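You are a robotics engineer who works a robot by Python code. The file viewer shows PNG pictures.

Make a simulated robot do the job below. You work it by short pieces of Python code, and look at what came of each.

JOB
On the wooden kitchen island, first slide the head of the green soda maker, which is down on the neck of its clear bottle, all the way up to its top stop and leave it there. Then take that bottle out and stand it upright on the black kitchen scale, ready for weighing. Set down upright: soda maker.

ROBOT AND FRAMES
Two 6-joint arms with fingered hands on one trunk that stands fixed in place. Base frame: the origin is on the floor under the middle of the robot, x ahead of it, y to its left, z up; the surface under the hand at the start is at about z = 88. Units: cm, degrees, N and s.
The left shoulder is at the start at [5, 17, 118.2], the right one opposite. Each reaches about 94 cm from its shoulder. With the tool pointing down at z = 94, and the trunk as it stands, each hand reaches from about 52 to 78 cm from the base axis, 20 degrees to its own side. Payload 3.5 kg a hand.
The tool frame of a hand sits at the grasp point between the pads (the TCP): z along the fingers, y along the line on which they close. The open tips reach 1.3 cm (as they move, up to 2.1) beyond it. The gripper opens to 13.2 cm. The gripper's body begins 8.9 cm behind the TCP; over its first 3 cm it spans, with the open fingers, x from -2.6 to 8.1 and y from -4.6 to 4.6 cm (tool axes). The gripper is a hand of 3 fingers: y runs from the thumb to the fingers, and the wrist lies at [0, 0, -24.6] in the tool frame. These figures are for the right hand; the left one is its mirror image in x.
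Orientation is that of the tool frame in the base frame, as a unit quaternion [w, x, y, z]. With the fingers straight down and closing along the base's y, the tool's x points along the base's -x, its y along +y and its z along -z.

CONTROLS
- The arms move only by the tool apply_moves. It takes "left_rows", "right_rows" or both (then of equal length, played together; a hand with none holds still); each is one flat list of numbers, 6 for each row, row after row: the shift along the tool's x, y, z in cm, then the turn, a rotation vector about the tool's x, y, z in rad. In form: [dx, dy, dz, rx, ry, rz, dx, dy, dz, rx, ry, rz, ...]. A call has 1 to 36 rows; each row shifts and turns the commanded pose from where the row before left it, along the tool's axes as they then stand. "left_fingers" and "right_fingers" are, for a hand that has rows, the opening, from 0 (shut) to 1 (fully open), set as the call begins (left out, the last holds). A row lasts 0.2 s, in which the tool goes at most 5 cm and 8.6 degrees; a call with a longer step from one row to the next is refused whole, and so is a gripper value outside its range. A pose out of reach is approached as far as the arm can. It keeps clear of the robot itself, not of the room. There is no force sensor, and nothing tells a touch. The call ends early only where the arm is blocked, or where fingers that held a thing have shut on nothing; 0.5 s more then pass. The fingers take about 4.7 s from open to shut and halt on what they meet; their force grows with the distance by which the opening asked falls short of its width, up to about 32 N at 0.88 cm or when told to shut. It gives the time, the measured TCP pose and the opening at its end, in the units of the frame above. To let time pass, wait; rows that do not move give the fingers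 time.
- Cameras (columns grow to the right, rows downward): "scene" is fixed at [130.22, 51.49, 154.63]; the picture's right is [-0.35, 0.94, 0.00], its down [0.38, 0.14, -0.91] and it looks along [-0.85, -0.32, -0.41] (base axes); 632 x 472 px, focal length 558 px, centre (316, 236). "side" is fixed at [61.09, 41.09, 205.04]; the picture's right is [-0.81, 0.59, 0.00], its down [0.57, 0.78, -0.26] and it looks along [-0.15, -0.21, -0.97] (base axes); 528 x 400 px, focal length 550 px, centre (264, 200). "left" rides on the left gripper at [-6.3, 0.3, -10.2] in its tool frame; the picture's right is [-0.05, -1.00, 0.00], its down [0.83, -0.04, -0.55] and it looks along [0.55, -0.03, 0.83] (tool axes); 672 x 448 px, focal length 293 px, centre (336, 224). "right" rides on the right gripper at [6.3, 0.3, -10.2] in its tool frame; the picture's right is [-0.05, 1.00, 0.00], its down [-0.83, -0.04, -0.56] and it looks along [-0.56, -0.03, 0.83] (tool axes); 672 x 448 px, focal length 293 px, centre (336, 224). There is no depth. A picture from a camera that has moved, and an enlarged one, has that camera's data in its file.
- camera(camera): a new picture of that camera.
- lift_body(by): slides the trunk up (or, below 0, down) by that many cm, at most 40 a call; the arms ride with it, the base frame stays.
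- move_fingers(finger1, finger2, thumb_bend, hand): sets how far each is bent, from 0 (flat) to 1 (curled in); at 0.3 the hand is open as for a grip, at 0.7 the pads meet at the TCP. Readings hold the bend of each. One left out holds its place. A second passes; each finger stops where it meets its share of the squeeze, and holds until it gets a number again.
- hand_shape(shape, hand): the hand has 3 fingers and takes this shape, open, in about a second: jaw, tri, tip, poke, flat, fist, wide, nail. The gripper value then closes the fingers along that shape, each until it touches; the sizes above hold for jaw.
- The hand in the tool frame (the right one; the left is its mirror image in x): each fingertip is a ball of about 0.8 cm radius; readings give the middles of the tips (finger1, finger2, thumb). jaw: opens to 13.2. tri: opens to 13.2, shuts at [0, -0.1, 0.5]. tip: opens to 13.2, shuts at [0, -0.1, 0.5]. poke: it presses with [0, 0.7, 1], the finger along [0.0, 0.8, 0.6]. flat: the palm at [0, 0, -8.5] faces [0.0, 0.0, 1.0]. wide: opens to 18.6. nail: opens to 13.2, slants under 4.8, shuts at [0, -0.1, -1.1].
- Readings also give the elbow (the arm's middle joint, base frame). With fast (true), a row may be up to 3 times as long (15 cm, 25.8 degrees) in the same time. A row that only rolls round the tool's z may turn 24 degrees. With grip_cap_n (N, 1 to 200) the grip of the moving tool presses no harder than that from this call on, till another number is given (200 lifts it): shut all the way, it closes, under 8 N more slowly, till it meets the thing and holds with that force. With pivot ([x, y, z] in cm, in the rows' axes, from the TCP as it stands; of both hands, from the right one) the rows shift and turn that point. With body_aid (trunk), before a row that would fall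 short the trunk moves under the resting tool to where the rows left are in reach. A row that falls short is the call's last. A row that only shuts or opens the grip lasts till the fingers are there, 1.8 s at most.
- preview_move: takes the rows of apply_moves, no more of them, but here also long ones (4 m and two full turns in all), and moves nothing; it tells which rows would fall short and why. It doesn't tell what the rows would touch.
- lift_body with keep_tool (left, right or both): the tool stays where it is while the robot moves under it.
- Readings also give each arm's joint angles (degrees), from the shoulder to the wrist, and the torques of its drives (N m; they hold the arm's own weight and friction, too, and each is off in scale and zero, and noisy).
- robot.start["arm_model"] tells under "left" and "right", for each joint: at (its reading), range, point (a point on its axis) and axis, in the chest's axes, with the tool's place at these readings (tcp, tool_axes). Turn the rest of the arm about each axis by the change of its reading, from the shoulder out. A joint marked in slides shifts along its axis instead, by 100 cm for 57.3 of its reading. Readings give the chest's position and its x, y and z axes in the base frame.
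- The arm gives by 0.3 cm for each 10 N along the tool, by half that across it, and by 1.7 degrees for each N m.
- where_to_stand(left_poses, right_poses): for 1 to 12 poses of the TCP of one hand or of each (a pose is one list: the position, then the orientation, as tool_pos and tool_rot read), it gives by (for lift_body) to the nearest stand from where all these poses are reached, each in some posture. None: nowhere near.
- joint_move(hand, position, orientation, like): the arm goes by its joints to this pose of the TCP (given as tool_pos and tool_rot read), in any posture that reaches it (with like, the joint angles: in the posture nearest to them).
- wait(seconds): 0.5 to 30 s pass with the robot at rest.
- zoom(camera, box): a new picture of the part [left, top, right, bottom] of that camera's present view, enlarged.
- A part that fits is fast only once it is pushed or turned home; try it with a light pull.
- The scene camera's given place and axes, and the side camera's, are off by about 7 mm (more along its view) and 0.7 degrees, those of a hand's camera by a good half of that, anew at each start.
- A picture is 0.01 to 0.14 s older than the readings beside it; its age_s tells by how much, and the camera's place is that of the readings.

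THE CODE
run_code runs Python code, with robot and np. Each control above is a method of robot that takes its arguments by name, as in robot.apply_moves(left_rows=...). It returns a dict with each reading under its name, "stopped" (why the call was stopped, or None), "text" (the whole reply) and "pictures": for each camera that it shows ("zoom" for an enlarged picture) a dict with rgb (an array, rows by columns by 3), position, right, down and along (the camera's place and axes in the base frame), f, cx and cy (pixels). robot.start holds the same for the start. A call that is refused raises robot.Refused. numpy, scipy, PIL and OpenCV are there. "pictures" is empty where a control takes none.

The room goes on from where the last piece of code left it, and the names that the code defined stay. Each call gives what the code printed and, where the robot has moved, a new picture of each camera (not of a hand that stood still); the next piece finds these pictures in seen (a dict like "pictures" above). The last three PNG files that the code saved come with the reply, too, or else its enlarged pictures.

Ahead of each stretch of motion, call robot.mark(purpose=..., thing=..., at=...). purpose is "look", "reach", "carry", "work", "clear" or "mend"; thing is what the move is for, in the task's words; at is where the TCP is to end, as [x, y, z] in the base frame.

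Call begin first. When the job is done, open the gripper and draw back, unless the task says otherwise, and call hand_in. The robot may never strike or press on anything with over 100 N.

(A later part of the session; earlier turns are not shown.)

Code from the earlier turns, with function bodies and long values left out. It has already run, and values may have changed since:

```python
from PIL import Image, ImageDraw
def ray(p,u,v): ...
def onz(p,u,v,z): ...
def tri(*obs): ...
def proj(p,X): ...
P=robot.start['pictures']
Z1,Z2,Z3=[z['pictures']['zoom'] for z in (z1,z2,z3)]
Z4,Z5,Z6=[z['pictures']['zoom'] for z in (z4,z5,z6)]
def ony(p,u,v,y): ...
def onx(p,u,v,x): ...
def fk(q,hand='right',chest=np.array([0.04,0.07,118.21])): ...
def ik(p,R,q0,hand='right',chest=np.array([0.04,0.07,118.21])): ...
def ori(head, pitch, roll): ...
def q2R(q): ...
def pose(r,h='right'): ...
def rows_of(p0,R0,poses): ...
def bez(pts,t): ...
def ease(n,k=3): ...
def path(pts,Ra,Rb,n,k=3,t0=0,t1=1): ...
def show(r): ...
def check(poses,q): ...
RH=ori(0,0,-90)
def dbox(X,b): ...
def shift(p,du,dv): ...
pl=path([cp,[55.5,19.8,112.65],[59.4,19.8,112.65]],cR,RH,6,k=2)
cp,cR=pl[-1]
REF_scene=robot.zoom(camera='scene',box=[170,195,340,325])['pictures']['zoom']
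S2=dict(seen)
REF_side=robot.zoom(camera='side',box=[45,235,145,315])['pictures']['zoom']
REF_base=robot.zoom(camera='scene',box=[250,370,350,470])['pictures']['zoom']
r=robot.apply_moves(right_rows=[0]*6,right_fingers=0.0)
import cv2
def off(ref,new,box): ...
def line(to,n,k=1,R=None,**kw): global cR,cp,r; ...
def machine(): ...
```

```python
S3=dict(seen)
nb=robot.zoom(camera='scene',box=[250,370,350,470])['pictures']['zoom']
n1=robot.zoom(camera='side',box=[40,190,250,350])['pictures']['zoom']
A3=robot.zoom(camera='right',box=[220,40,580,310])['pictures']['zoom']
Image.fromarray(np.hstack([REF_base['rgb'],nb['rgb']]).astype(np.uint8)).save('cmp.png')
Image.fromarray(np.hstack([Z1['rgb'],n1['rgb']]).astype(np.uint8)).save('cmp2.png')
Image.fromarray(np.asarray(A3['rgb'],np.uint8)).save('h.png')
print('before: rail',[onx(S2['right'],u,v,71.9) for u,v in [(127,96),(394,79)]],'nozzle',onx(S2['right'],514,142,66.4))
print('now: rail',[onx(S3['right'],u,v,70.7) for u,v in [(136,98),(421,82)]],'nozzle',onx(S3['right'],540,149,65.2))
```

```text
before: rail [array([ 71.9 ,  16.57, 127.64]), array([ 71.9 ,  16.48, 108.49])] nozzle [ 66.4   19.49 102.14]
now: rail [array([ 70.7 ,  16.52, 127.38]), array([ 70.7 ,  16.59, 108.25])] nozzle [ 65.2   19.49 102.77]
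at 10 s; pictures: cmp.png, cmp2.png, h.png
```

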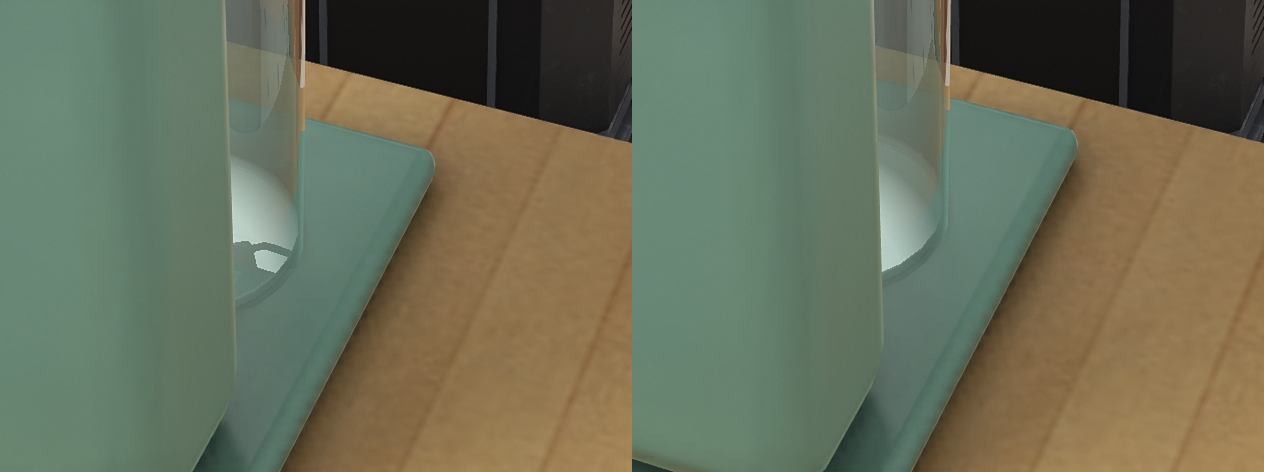

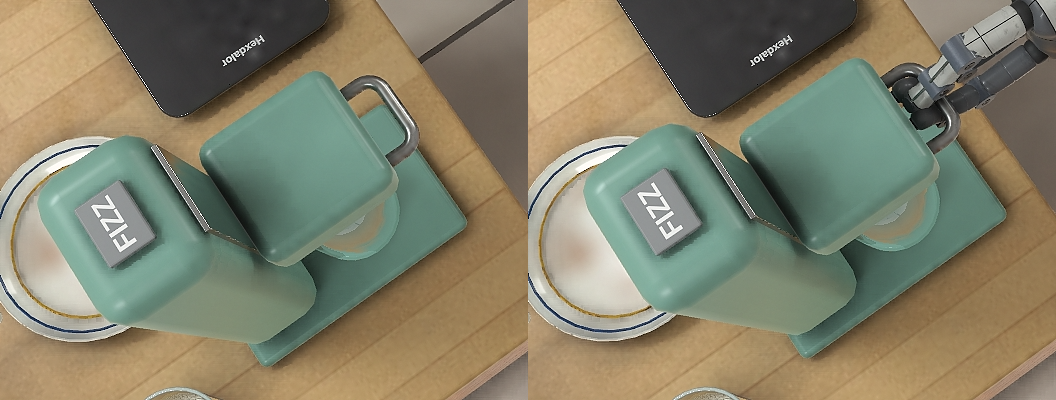

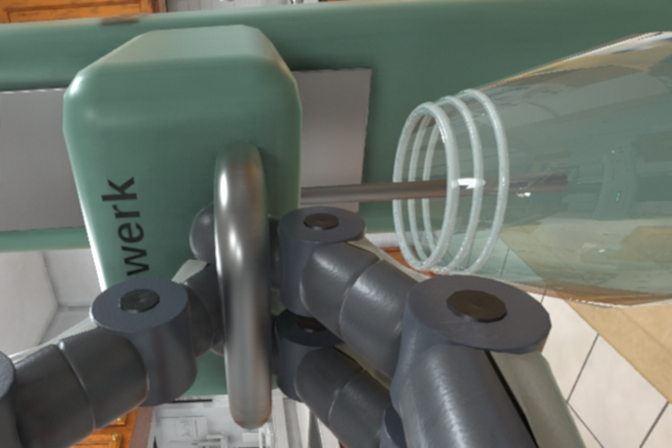

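```python
line([59.65,19.8,119.4],10,k=2);machine()
nb=robot.zoom(camera='scene',box=[250,370,350,470])['pictures']['zoom']
print(off(REF_base,nb,(380,135,450,215)))
```

```text
stopped None
time_s 12.6
right_tool_pos [59.74, 19.59, 119.25]
right_tool_rot [-0.5, 0.497, -0.501, 0.502]
right_finger_gap 0.05
right_bend [0.73, 0.73, 0.75]
right_fingertips [[1.17, 0.29, 0.29], [-1.2, 0.17, 0.29], [0.03, 0.08, -0.19]]
right_joint angles [-50.7, 91.4, 0.0, 3.1, -89.2, -51.1, -91.4]
right_joint torques [-1.74, 16.26, -0.58, 1.34, -2.09, 0.47, -0.13]
chest position [0.09, 0.14, 118.24]
scene shift cm (right,down) [ 0.5  -0.41] 1.0
side shift cm (right,down) [ 0.91 -0.63] 1.0
(array([ 10.86, -22.75]), 0.98)
at 13 s; pictures: scene, right, side, 035_zoom.png, 036_zoom.png, 037_zoom.png
```

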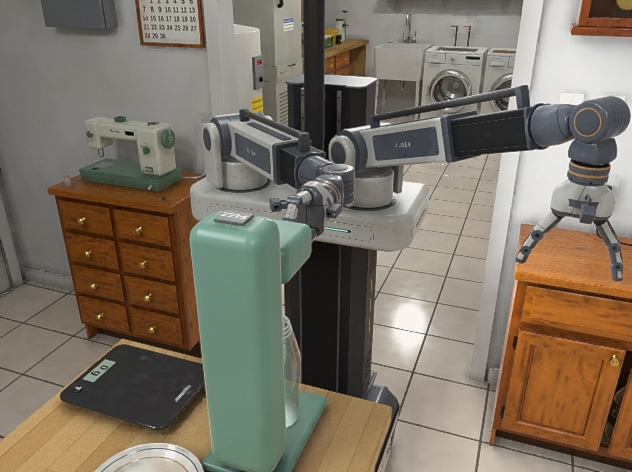

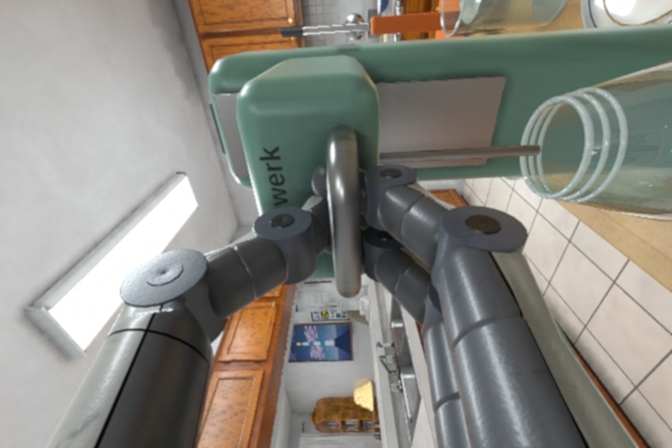

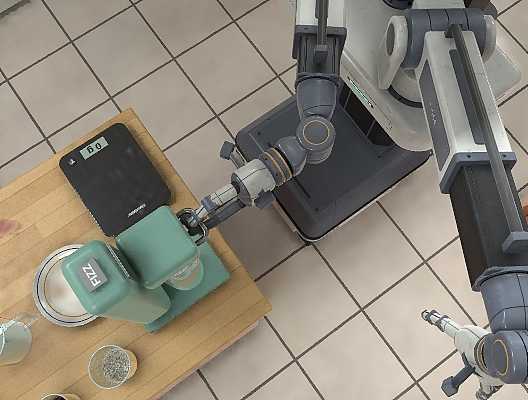

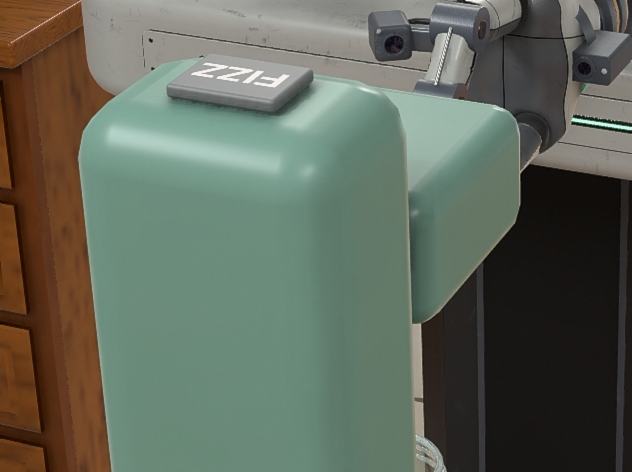

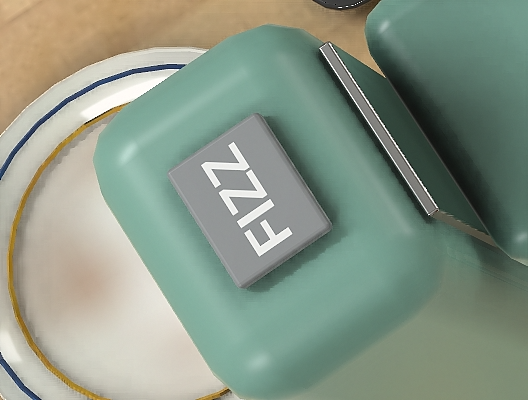

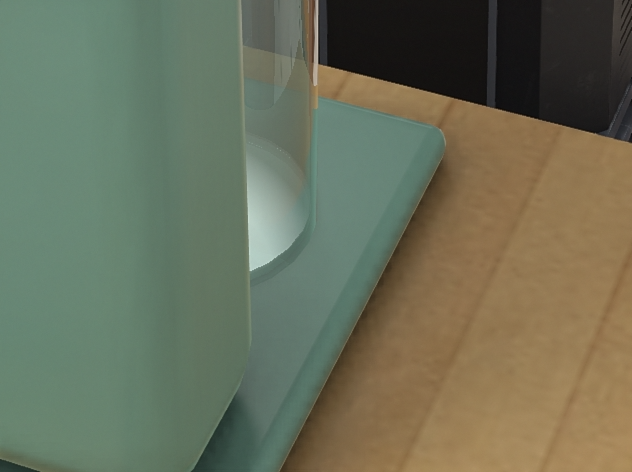

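```python
def snap():
    return (robot.zoom(camera='scene',box=[170,180,340,310])['pictures']['zoom'],
            robot.zoom(camera='scene',box=[250,370,350,470])['pictures']['zoom'])
T0,B0=snap();Tp,Bp=T0,B0
def step(dz):
    global cp,cR,r,Tp,Bp
    to=cp+[0,0,dz];pl=path([cp,to],cR,cR,2,k=1)
    r=robot.apply_moves(right_rows=rows_of(cp,cR,pl));cp=to
    T,Bn=snap()
    top=off(T0,T,(175,118,305,166))[0]*67.4/T['f']
    base=off(B0,Bn,(390,112,460,192))[0]*95/Bn['f']
    head=off(T0,T,(440,165,516,250));hd=head[0]*82/T['f']
    print(r['right_tool_pos'],r['right_joint torques'],'top',top,'base',base,'head',hd,head[1],r['stopped'])
    Tp,Bp=T,Bn
    return max(np.linalg.norm(top),np.linalg.norm(base))>0.07 or r['right_joint torques'][4]<-2.55 or r['stopped']
for i in range(9):
    if step(0.5): break
```

```text
[59.69, 19.66, 119.83] [-1.38, 16.55, -0.55, 1.54, -2.03, 0.62, -0.17] top [-0.01  0.01] base [ 0. -0.] head [-0.   -0.41] 1.0 None
[59.69, 19.6, 120.4] [-1.41, 16.24, -0.58, 2.03, -2.04, 0.64, -0.11] top [-0.04  0.02] base [ 0.01 -0.  ] head [-0.02 -0.91] 1.0 None
[59.75, 19.59, 120.92] [-1.76, 16.25, -0.61, 2.03, -2.06, 0.72, -0.12] top [-0.06  0.04] base [ 0.   -0.02] head [-0.04 -1.42] 1.0 None
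at 15 s; pictures: scene, right, side, 046_zoom.png, 048_zoom.png, 049_zoom.png
```

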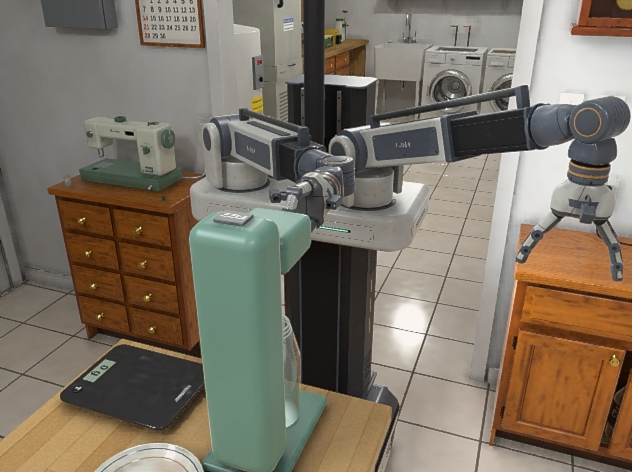

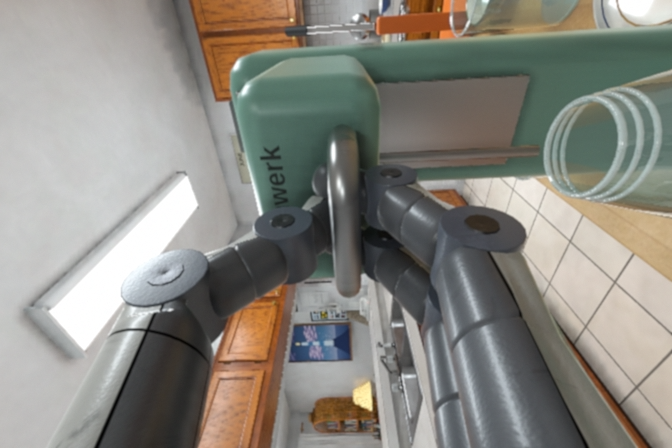

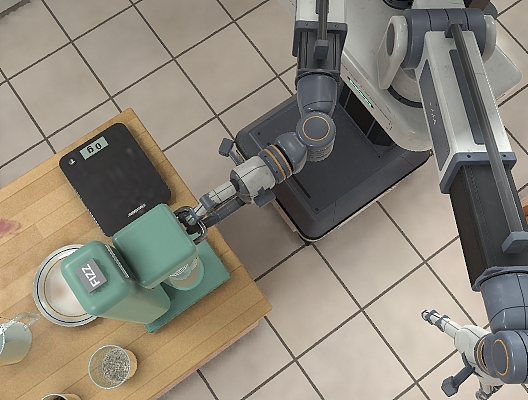

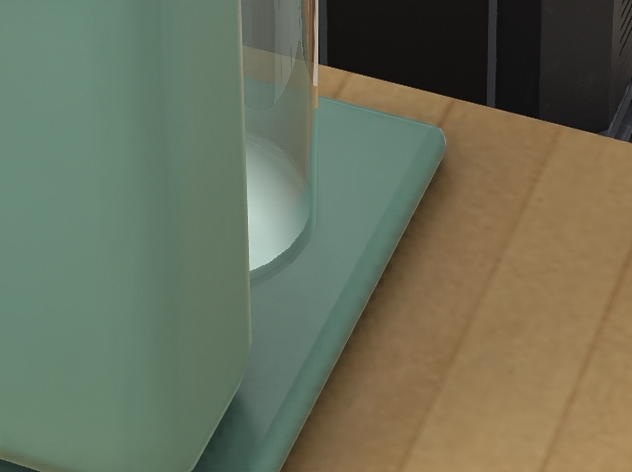

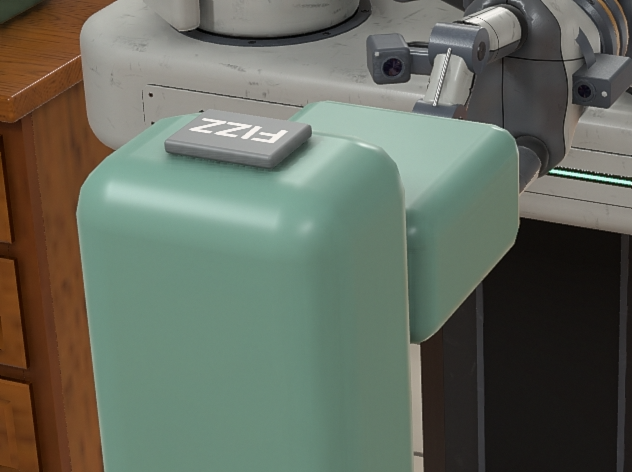

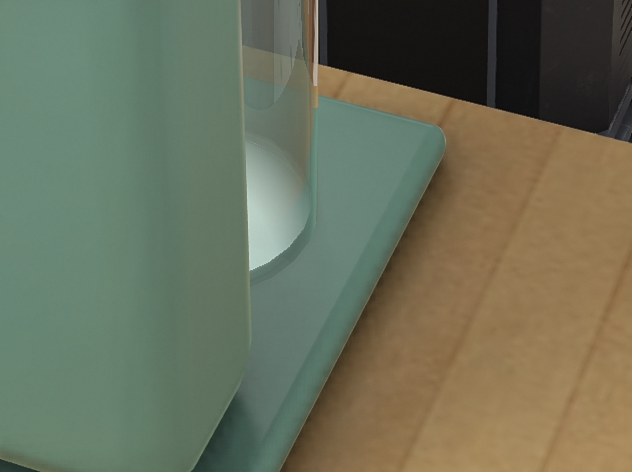

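```python
def step(dz):
    global cp,cR,r,Tp,Bp,last
    to=cp+[0,0,dz];pl=path([cp,to],cR,cR,2,k=1)
    r=robot.apply_moves(right_rows=rows_of(cp,cR,pl));cp=to
    top,base,hd=meas()
    print(r['right_tool_pos'],r['right_joint torques'],r['stopped'])
    d=np.linalg.norm(top-last);last=top
    return d>0.08 or np.linalg.norm(base)>0.1 or r['right_joint torques'][4]<-2.5 or r['stopped']
def meas():
    T,Bn=snap()
    top=off(T0,T,(175,118,290,166))[0]*67.4/T['f']
    base=off(B0,Bn,(390,112,460,192))[0]*95/Bn['f']
    head=off(T0,T,(440,165,516,250));hd=head[0]*82/T['f']
    print('top',top,'base',base,'head',hd,head[1]);return top,base,hd
last=np.array([-0.06,0.04])
for i in range(7):
    if step(0.5): break
```

```text
top [-0.01  0.01] base [0.01 0.  ] head [-0.01 -1.87] 1.0
[59.88, 19.61, 121.3] [-1.61, 16.67, -0.57, 2.09, -1.94, 0.63, -0.2] None
top [ 0.05 -0.03] base [0.01 0.04] head [ 0.02 -2.43] 1.0
[59.54, 19.67, 121.82] [-0.71, 16.41, -0.6, 1.69, -1.91, 0.38, -0.18] None
top [ 0.06 -0.04] base [0.   0.03] head [ 0.01 -2.87] 1.0
[59.59, 19.57, 122.24] [-0.41, 16.3, -0.55, 1.4, -1.92, 0.37, -0.18] None
top [ 0.06 -0.04] base [-0.01  0.  ] head [-0.01 -3.38] 1.0
[59.61, 19.62, 122.79] [-0.28, 16.27, -0.59, 1.89, -1.92, 0.43, -0.17] None
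top [ 0.06 -0.04] base [-0.03  0.03] head [-0.02 -3.76] 0.99
[59.53, 19.65, 123.27] [-1.82, 17.86, -0.58, 3.21, -2.28, 0.87, -0.16] None
top [0.01 0.04] base [ 0.06 -0.41] head [-0.09 -4.05] 1.0
[59.87, 19.72, 123.65] [-2.06, 19.65, -0.55, 2.35, -2.95, 1.12, -0.16] None
at 20 s; pictures: scene, right, side, 065_zoom.png, 067_zoom.png, 068_zoom.png
```

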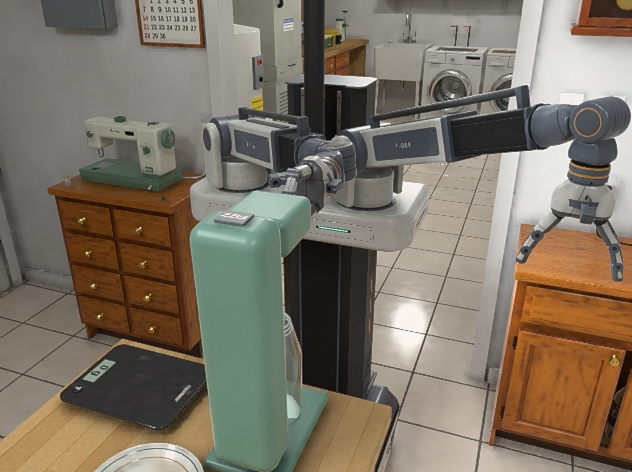

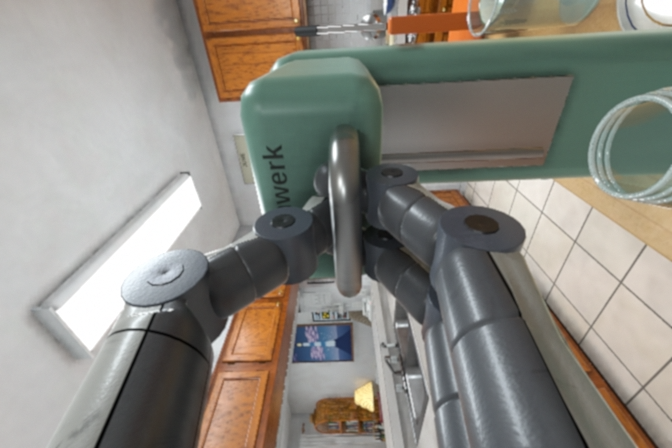

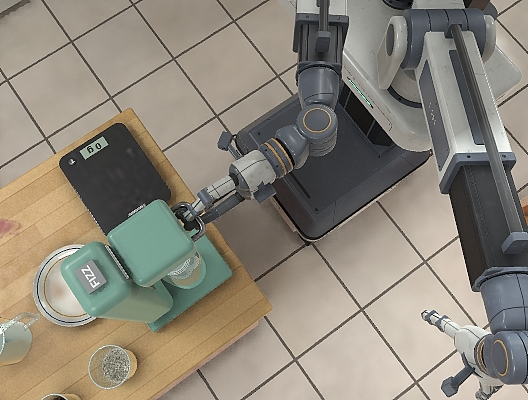

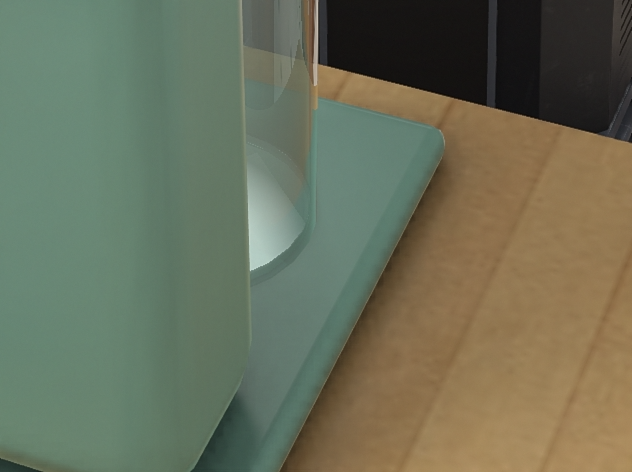

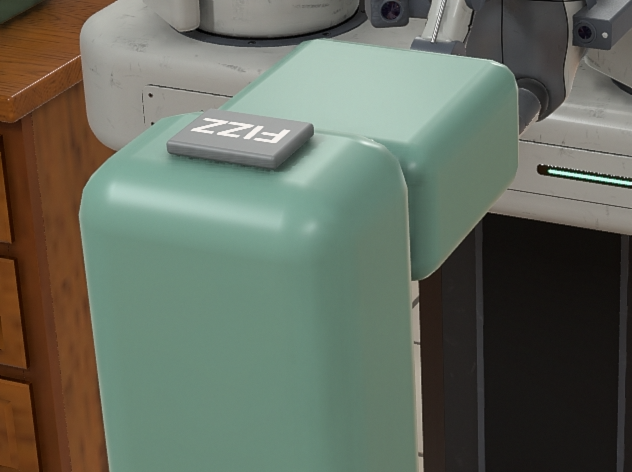

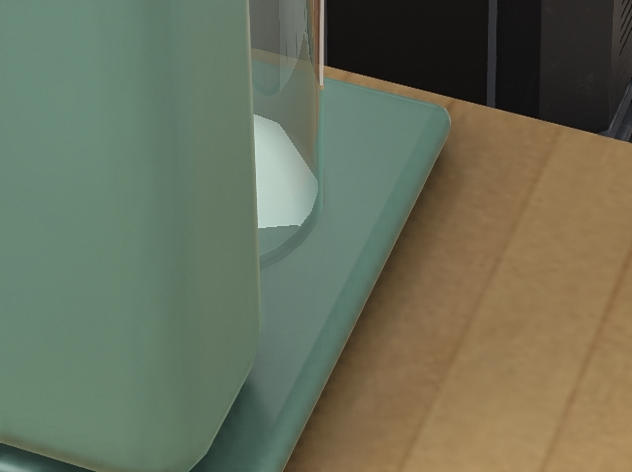

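```python
Hstop=robot.zoom(camera='right',box=[360,50,660,250])['pictures']['zoom']
line(cp+[-0.3,0,-0.65],3);meas()
H2=robot.zoom(camera='right',box=[360,50,660,250])['pictures']['zoom']
Image.fromarray(np.vstack([Hstop['rgb'],H2['rgb']]).astype(np.uint8)).save('cmp.png')
```

```text
stopped None
time_s 20.7
right_tool_pos [59.23, 19.66, 123.33]
right_tool_rot [-0.498, 0.499, -0.501, 0.502]
right_finger_gap 0.04
right_bend [0.72, 0.73, 0.75]
right_fingertips [[1.19, 0.28, 0.27], [-1.19, 0.17, 0.24], [-0.07, 0.12, -0.27]]
right_joint angles [-51.1, 96.3, 0.0, 3.1, -85.1, -51.7, -98.1]
right_joint torques [-0.56, 14.93, -0.62, 4.02, -1.65, 0.65, -0.14]
chest position [0.02, 0.18, 118.12]
top [ 0.34 -0.16] base [ 0.18 -0.39] head [ 0.17 -4.  ] 1.0
at 21 s; pictures: scene, right, side, cmp.png
```

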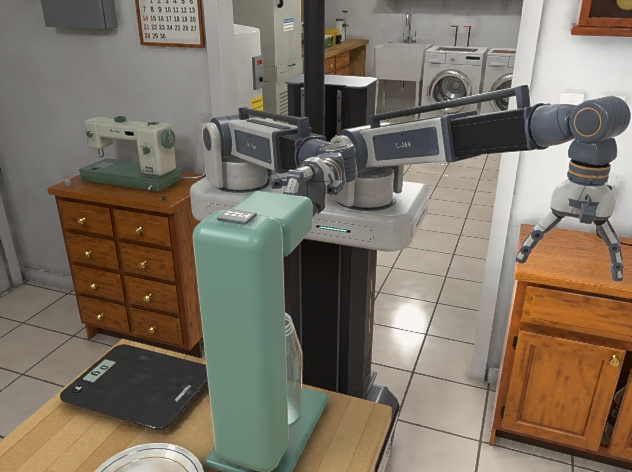

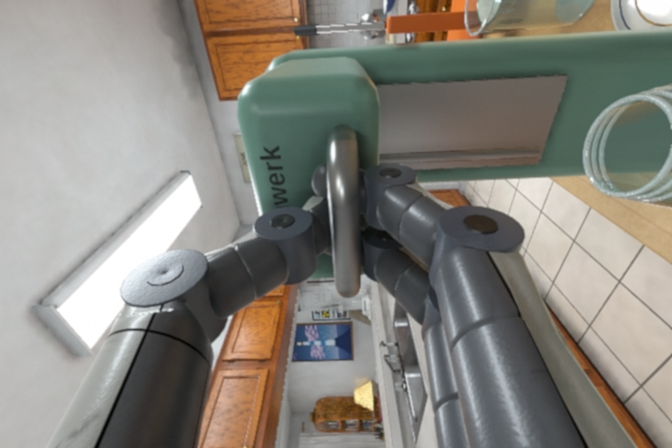

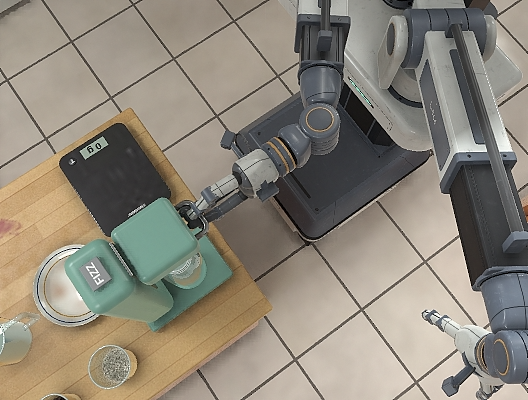

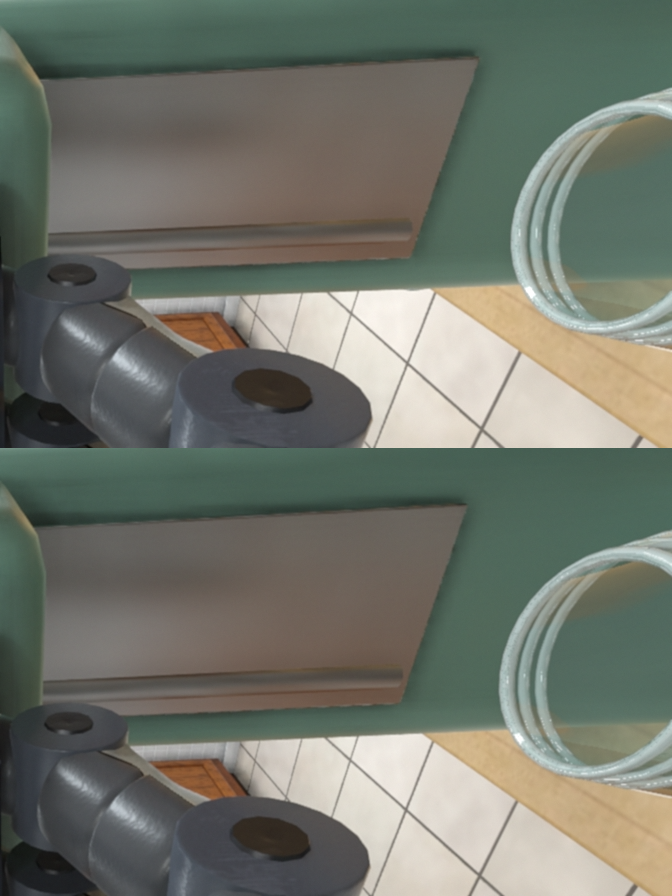

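```python
robot.mark(purpose='clear',thing='head of the soda maker',at=[54.0,19.8,123.2])
pl=[(cp+[-d,0,0],cR) for d in (0.1,0.3,0.5,0.7,0.9,1.1,1.3)]
r=robot.apply_moves(right_rows=rows_of(cp,cR,pl),right_fingers=0.35);cp=pl[-1][0];show(r);meas()
H3=robot.zoom(camera='right',box=[360,50,660,250])['pictures']['zoom']
```

```text
stopped None
time_s 24.5
right_tool_pos [58.15, 19.62, 123.0]
right_tool_rot [-0.499, 0.499, -0.5, 0.502]
right_finger_gap 4.74
right_bend [0.56, 0.56, 0.56]
right_fingertips [[1.14, 3.17, 0.48], [-1.22, 3.05, 0.51], [0.05, -3.22, 0.37]]
right_joint angles [-52.2, 96.1, 0.0, 2.6, -85.4, -52.6, -97.8]
right_joint torques [0.14, 10.71, -0.61, 1.81, -0.75, 0.13, -0.11]
chest position [0.0, 0.18, 118.12]
top [ 0.49 -0.25] base [ 0.22 -0.36] head [ 0.3  -3.96] 0.99
at 25 s; pictures: scene, right, side, 077_zoom.png, 078_zoom.png, 079_zoom.png
```

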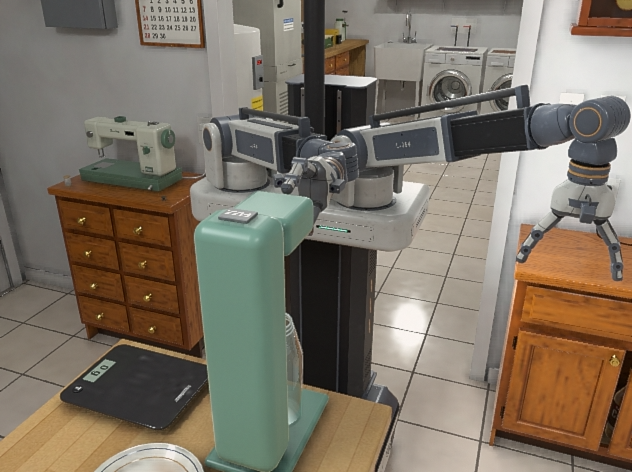

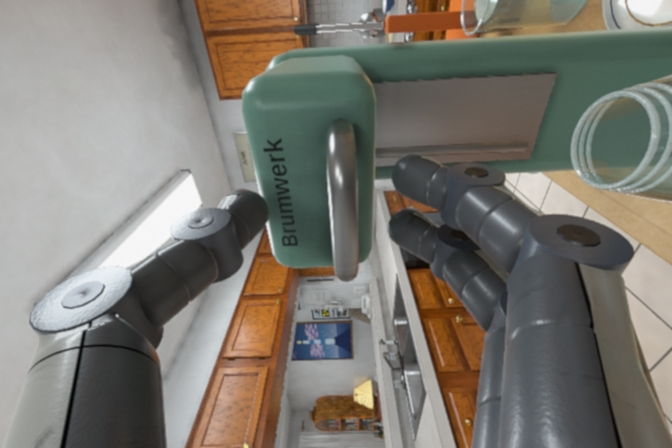

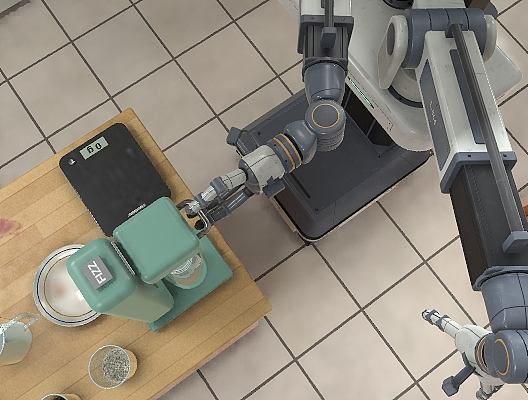

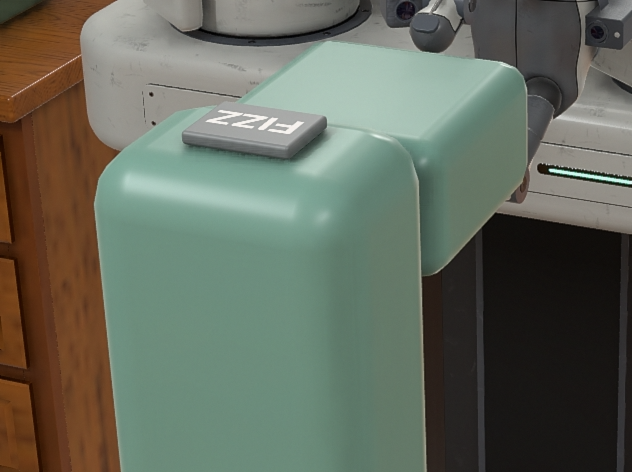

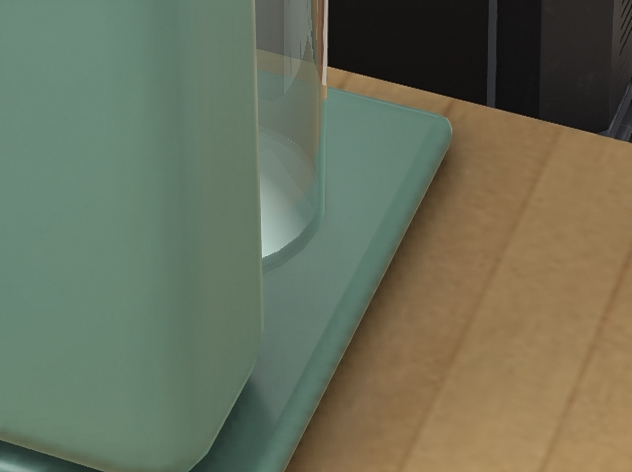

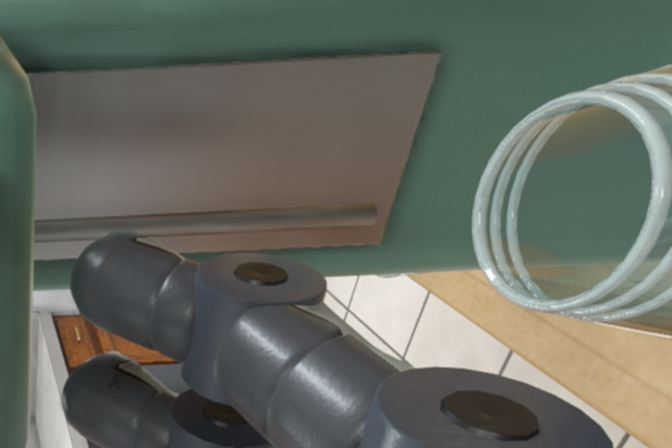

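```python
S4=dict(seen)
def circ(pts):
    pts=np.array(pts)[:,:2];Aa=np.c_[2*pts,np.ones(len(pts))];s=np.linalg.lstsq(Aa,(pts**2).sum(1),rcond=None)[0];return s[:2],np.sqrt(s[2]+s[:2]@s[:2])
H3c=shift(H3,-4,-5)
for z in (107.3,107.6,108): print('mouth',z,circ([onz(H3c,u,v,z) for u,v in [(479,225),(500,150),(585,97),(640,115),(661,175),(630,255),(550,305),(497,285)]]))
print('nozzle',onx(H3c,377,214,64.5))
bs=robot.zoom(camera='side',box=[150,225,250,305])['pictures']['zoom']
sc=robot.zoom(camera='scene',box=[240,300,380,440])['pictures']['zoom']
X,e=tri((REF_scene,602,187),(S2['side'],267,208));print('block',X,e,RH.T@(X-np.array([59.36,19.74,112.61])))
X,e=tri((REF_scene,629,180),(S2['side'],269,215));print('block edge',X,e,RH.T@(X-np.array([59.36,19.74,112.61])))
print('T',tri((P['right'],359,151),(Z6,102,240)),'disp',tri((P['right'],374,124),(Z6,163,216)),tri((P['right'],374,46),(Z6,245,141)))
print('logo',tri((P['right'],569,74),(Z6,494,259)))
print('scale',[onz(P['right'],u,v,90) for u,v in [(337,177),(553,168),(327,0),(619,0)]])
ss=robot.zoom(camera='side',box=[40,110,200,245])['pictures']['zoom']
```

```text
mouth 107.3 (array([64.5 , 19.53]), np.float64(2.543781264210695))
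mouth 107.6 (array([64.18, 19.41]), np.float64(2.4944194026797617))
mouth 108 (array([63.75, 19.25]), np.float64(2.4286035873055316))
nozzle [ 64.5   19.56 111.79]
block [ 47.12  23.1  113.33] [0.26, 0.26] [ -3.36  -0.72 -12.24]
block edge [ 47.68  24.54 114.2 ] [0.34, 0.34] [ -4.8   -1.59 -11.68]
T (array([ 72.04, -14.94,  90.55]), [0.03, 0.03]) disp (array([ 69.56, -13.53,  90.48]), [0.04, 0.04]) (array([ 63.4 , -13.67,  90.51]), [0.07, 0.07])
logo (array([66.37,  2.87, 90.35]), [0.13, 0.13])
scale [array([ 74.89, -17.2 ,  90.  ]), array([75.06,  4.94, 90.  ]), array([ 60.17, -17.21,  90.  ]), array([61.35,  5.07, 90.  ])]
at 25 s; pictures: 081_zoom.png, 082_zoom.png, 083_zoom.png
```

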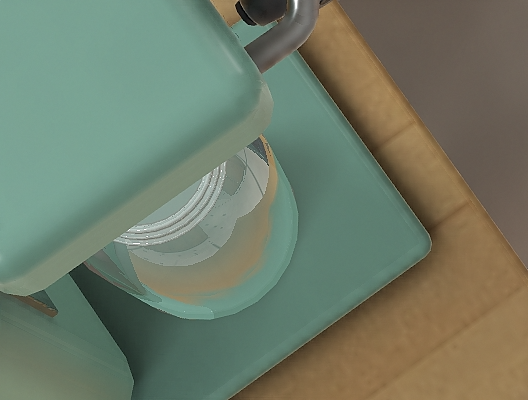

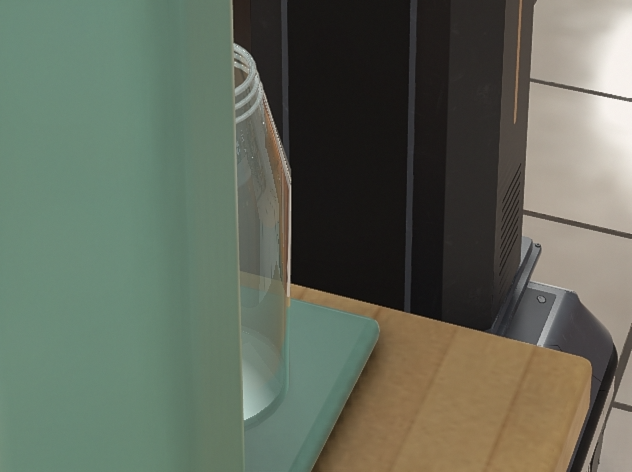

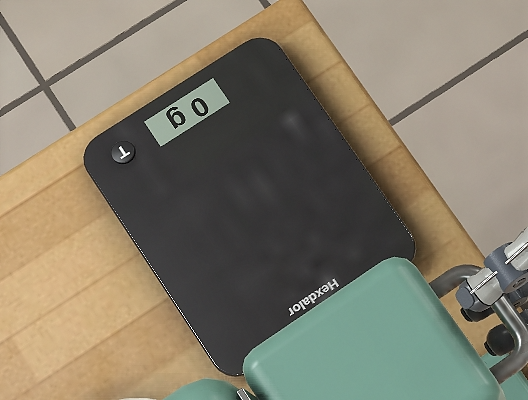

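```python
print('platform',[onz(P['side'],u,v,105) for u,v in [(300,12),(345,68),(395,135)]])
print('bottle base circle',circ([onz(bs,u,v,89.6)+[0.04,0.75,0] for u,v in [(275,160),(296,200),(296,245),(275,287),(240,312),(195,319),(165,311)]]))
for dz in (0,-12,-18):
  ch=np.array([0.04,0.07,118.2+dz]);q=np.array(r['right_joint angles'])
  for name,p,h in [('pre',[55,19.7,97],0),('bot',[65,19.7,97],0),('mid',[62,8,99.5],-15),('place',[66.6,-5.5,97.8],-30),('ret',[58.5,-0.8,99],-30)]:
    q=ik(np.array(p),ori(h,0,180),[-50,80,0,4,-100,-50,-165],chest=ch);print(dz,name,q.round(1))
RB=ori(0,0,180)
pl=path([cp,[51,19.8,123],[53,19.7,112],[55,19.7,97]],cR,RB,20,t0=0.15)
print(robot.preview_move(right_rows=rows_of(cp,cR,pl))['text'])
```

```text
platform [array([ 15.7,  -8.6, 105. ]), array([ 16.1 ,   6.97, 105.  ]), array([ 17.15,  24.02, 105.  ])]
bottle base circle (array([64.9 , 20.01]), np.float64(3.929085792373224))
0 pre [ -55.3   64.5    0.     4.3 -106.6  -59.  -149.9]
0 bot [ -46.    67.3    0.     7.6 -110.4  -50.1 -149.9]
0 mid [ -43.3   67.6    0.     4.3 -103.2  -60.9 -154.3]
0 place [ -30.6   66.3    0.     5.2 -102.7  -63.2 -153.4]
0 ret [ -41.5   65.8    0.     2.9  -97.8  -73.2 -154.7]
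-12 pre [ -55.3   78.2    0.     2.1  -98.   -56.1 -165.8]
-12 bot [ -46.    79.6    0.     5.6  -99.8  -46.9 -165.8]
-12 mid [ -43.3   81.5    0.     2.4  -95.2  -58.7 -170.1]
-12 place [ -30.6   79.7    0.     3.2  -95.7  -61.1 -168.3]
-12 ret [ -41.5   80.4    0.     0.9  -93.2  -71.8 -169.9]
-18 pre [ -55.3   85.8    0.     1.6  -92.9  -55.4 -174.9]
-18 bot [ -46.    86.3    0.     5.2  -93.5  -46.1 -174.9]
-18 mid [ -43.3   89.     0.     2.1  -90.6  -58.3 -178.9]
-18 place [ -30.6   86.9    0.     2.8  -91.7  -60.6 -176.5]
-18 ret [ -41.5   88.3    0.     0.6  -90.6  -71.5 -178.2]
right hand would fall short: row 18, 19, 20 (row 18: the arm would meet the robot's body; short by 1.7 cm and 4.0 degrees; the last pose is in reach with the trunk moved by -5.0 cm; with body_aid the robot looks for a place from which the rows are in reach)
right fingertips at the last pose, as now bent (base frame): [[55.5, 16.4, 98.1], [55.5, 16.5, 95.7], [55.4, 22.8, 96.9]]
at 25 s; pictures: scene, side
```

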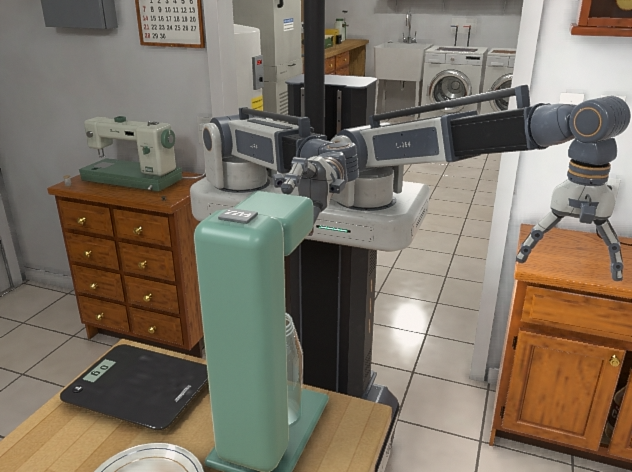

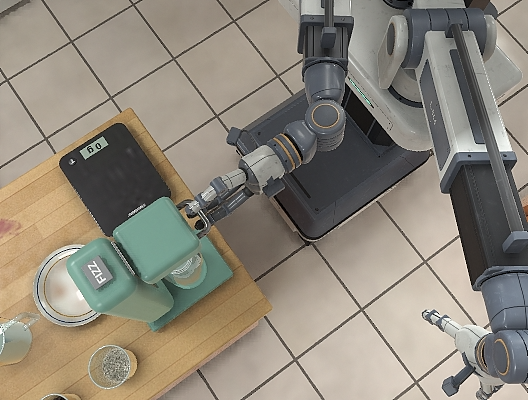

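```python
boxes={'handle':([56.9,16.3,122.1],[60,23.3,123.3]),'head':([59.7,14.8,121.2],[70.2,24.8,127.2]),'bottle':([60.2,15.5,89],[68.8,24,108]),'col':([69.6,14.8,88],[78.6,24.8,129]),'base':([57.4,13.3,88],[78,26.4,90])}
pl=path([cp,[51.5,19.8,123.3],[52.5,19.8,122],[53,19.85,113],[55,19.9,106.2]],cR,RB,19,t0=0.15)
tp=np.array([[x,y,0.5] for y in (3.1,5,7.4) for x in (1.2,-1.2)]+[[0,-y,0.5] for y in (3.1,5,7.5)])
print([round(min(dbox(p+R@t,b) for t in tp for b in boxes.values()),1) for p,R in pl])
rows=rows_of(cp,cR,pl);pv=robot.preview_move(right_rows=rows)['text'];print(pv)
if pv.startswith('every row'):
    robot.mark(purpose='reach',thing='clear bottle',at=[65.0,19.8,97.0])
    r=robot.apply_moves(right_rows=rows,right_fingers=1.0);cp,cR=pl[-1];show(r)
    if not r['stopped']:
        r=robot.lift_body(by=-9);show(r);cp=cp+[0,0,-9]
```

```text
[np.float64(1.5), np.float64(2.0), np.float64(2.1), np.float64(2.6), np.float64(3.2), np.float64(3.4), np.float64(3.4), np.float64(3.4), np.float64(3.5), np.float64(3.5), np.float64(3.7), np.float64(4.6), np.float64(6.1), np.float64(6.2), np.float64(5.8), np.float64(5.4), np.float64(5.1), np.float64(4.8), np.float64(4.7)]
every row is in reach
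right fingertips at the last pose, as now bent (base frame): [[55.5, 16.6, 107.3], [55.5, 16.7, 104.9], [55.4, 23.0, 106.1]]
stopped None
time_s 28.6
right_tool_pos [55.18, 19.7, 106.08]
right_tool_rot [0.0, 0.706, 0.003, 0.708]
right_finger_gap 13.19
right_bend [0.3, 0.3, 0.3]
right_fingertips [[1.27, 7.36, 0.48], [-1.23, 7.45, 0.5], [0.01, -7.55, 0.47]]
right_joint angles [-55.2, 74.8, 0.0, 2.4, -100.5, -56.4, -161.7]
right_joint torques [0.04, 10.9, -0.61, -7.14, -0.62, -0.27, -0.17]
chest position [0.0, 0.18, 118.12]
stopped None
time_s 30.2
right_tool_pos [55.07, 19.64, 97.09]
right_tool_rot [0.0, 0.707, 0.0, 0.707]
right_finger_gap 13.19
right_bend [0.3, 0.3, 0.3]
right_fingertips [[1.27, 7.36, 0.48], [-1.23, 7.45, 0.5], [0.01, -7.55, 0.47]]
right_joint angles [-55.2, 75.0, 0.0, 2.4, -100.3, -56.4, -161.8]
right_joint torques [-0.1, 10.31, -0.53, -6.64, -0.79, -0.4, -0.09]
chest position [0.0, 0.03, 109.04]
at 30 s; pictures: scene, right, left, side
```

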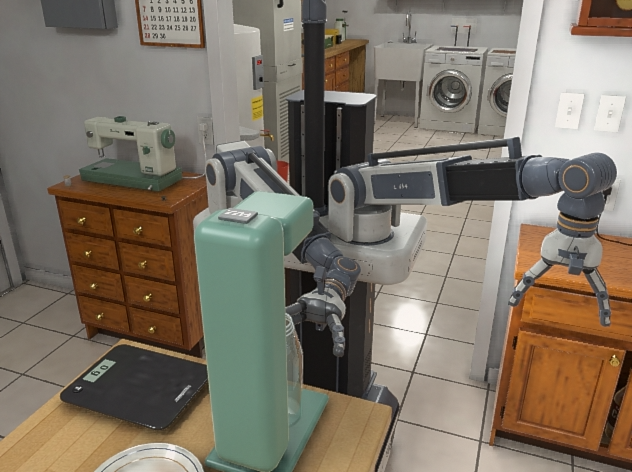

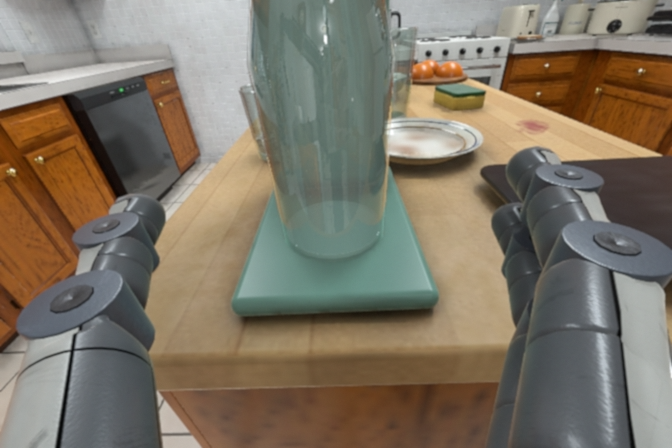

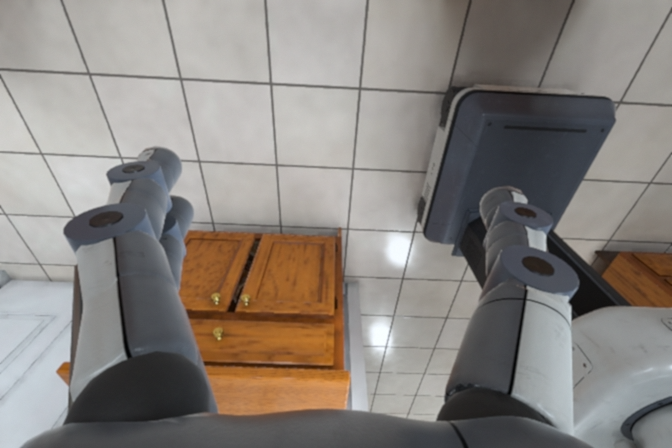

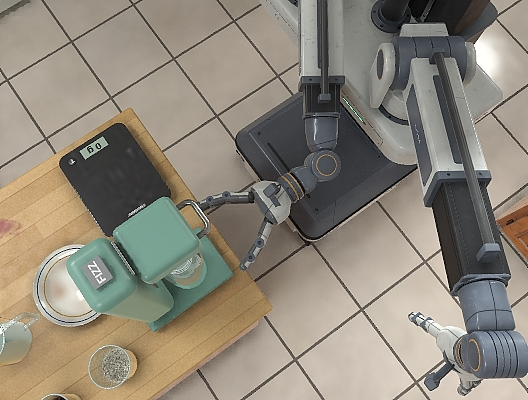

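```python
S5=dict(seen);Hc=shift(S5['right'],-2,-2.3)
print('sil',[onx(Hc,u,v,63.9) for u,v in [(248,58),(392,55),(268,160),(387,158)]])
for z in (89.3,89.6,90): print(z,circ([onz(Hc,u,v,z) for u,v in [(283,228),(293,247),(310,257),(335,260),(360,254),(377,242),(383,225)]]))
print('base corner top',tri((Hc,232,302),(shift(bs,-10,-16),428,243)),'bottom',onz(Hc,238,316,88),onz(Hc,433,309,88),'top',onx(Hc,336,296,58.0))
print('table edge',onz(Hc,330,345,88))
print('scale corner',onx(Hc,482,168,74.0))
g=robot.zoom(camera='right',box=[210,150,510,350]);meas()
```

```text
sil [array([ 63.9 ,  24.32, 102.13]), array([ 63.9 ,  16.21, 101.87]), array([63.9 , 24.26, 96.04]), array([63.9 , 16.18, 95.78])]
89.3 (array([65.4 , 20.18]), np.float64(4.201664185595543))
89.6 (array([64.96, 20.16]), np.float64(4.11226707526392))
90 (array([64.38, 20.14]), np.float64(3.993070928155983))
base corner top (array([57.64, 26.32, 89.3 ]), [0.24, 0.24]) bottom [57.45 26.42 88.  ] [57.52 13.8  88.  ] top [58.   19.98 88.97]
table edge [55.17 20.38 88.  ]
scale corner [74.   4.4 90.1]
top [ 0.49 -0.25] base [ 0.22 -0.36] head [ 0.28 -3.97] 1.0
at 30 s; pictures: 090_zoom.png, 091_zoom.png, 092_zoom.png
```

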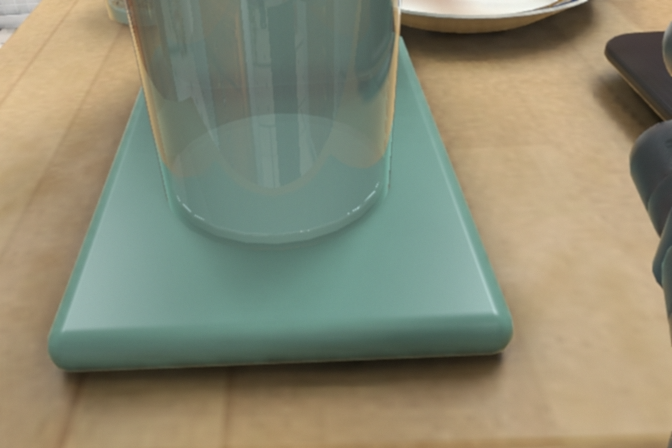

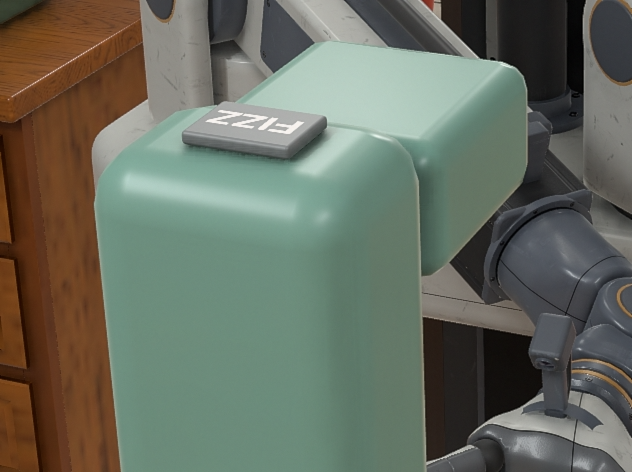

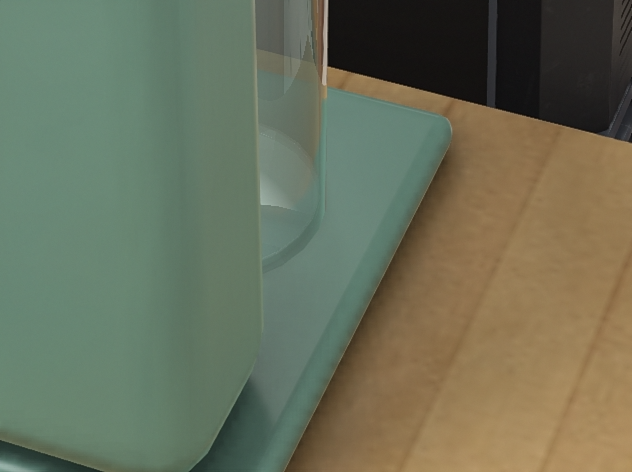

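```python
cp=np.array([55.08,19.7,97.1])
pl=path([cp,[58.5,20.05,98.2],[64.45,20.05,98.2]],cR,cR,8,k=2)
r=robot.apply_moves(right_rows=rows_of(cp,cR,pl),right_fingers=0.85);cp=pl[-1][0];show(r)
G0=robot.camera(camera='right')['pictures']['right']
if not r['stopped']:
    r=robot.apply_moves(right_rows=[0]*6,right_fingers=0.0,grip_cap_n=16);show(r)
G1=robot.camera(camera='right')['pictures']['right']
bs2=robot.zoom(camera='side',box=[150,225,250,305])['pictures']['zoom']
Image.fromarray(np.vstack([G0['rgb'],G1['rgb']]).astype(np.uint8)).save('cmp.png')
Image.fromarray(np.hstack([bs['rgb'],bs2['rgb']]).astype(np.uint8)).save('cmp2.png')
```

```text
stopped None
time_s 32.3
right_tool_pos [64.51, 20.04, 98.06]
right_tool_rot [0.0, 0.707, 0.0, 0.707]
right_finger_gap 11.11
right_bend [0.36, 0.36, 0.36]
right_fingertips [[1.1, 6.46, 0.56], [-1.21, 6.44, 0.47], [0.0, -6.63, 0.28]]
right_joint angles [-46.6, 77.9, 0.0, 5.6, -101.3, -47.7, -163.5]
right_joint torques [-0.45, 12.2, -0.51, -5.86, -0.63, -0.35, -0.12]
chest position [0.01, 0.03, 109.04]
stopped None
time_s 34.3
right_tool_pos [64.48, 20.08, 98.06]
right_tool_rot [-0.001, 0.707, 0.001, 0.707]
right_finger_gap 7.51
right_bend [0.48, 0.48, 0.46]
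right_fingertips [[1.15, 4.41, 0.51], [-1.18, 4.38, 0.51], [-0.07, -5.05, 0.43]]
right_joint angles [-46.7, 77.9, 0.0, 5.6, -101.3, -47.7, -163.5]
right_joint torques [0.16, 12.34, -0.61, -5.53, -0.6, -0.41, -0.13]
chest position [0.01, 0.03, 109.04]
at 34 s; pictures: scene, right, side, cmp.png, cmp2.png
```

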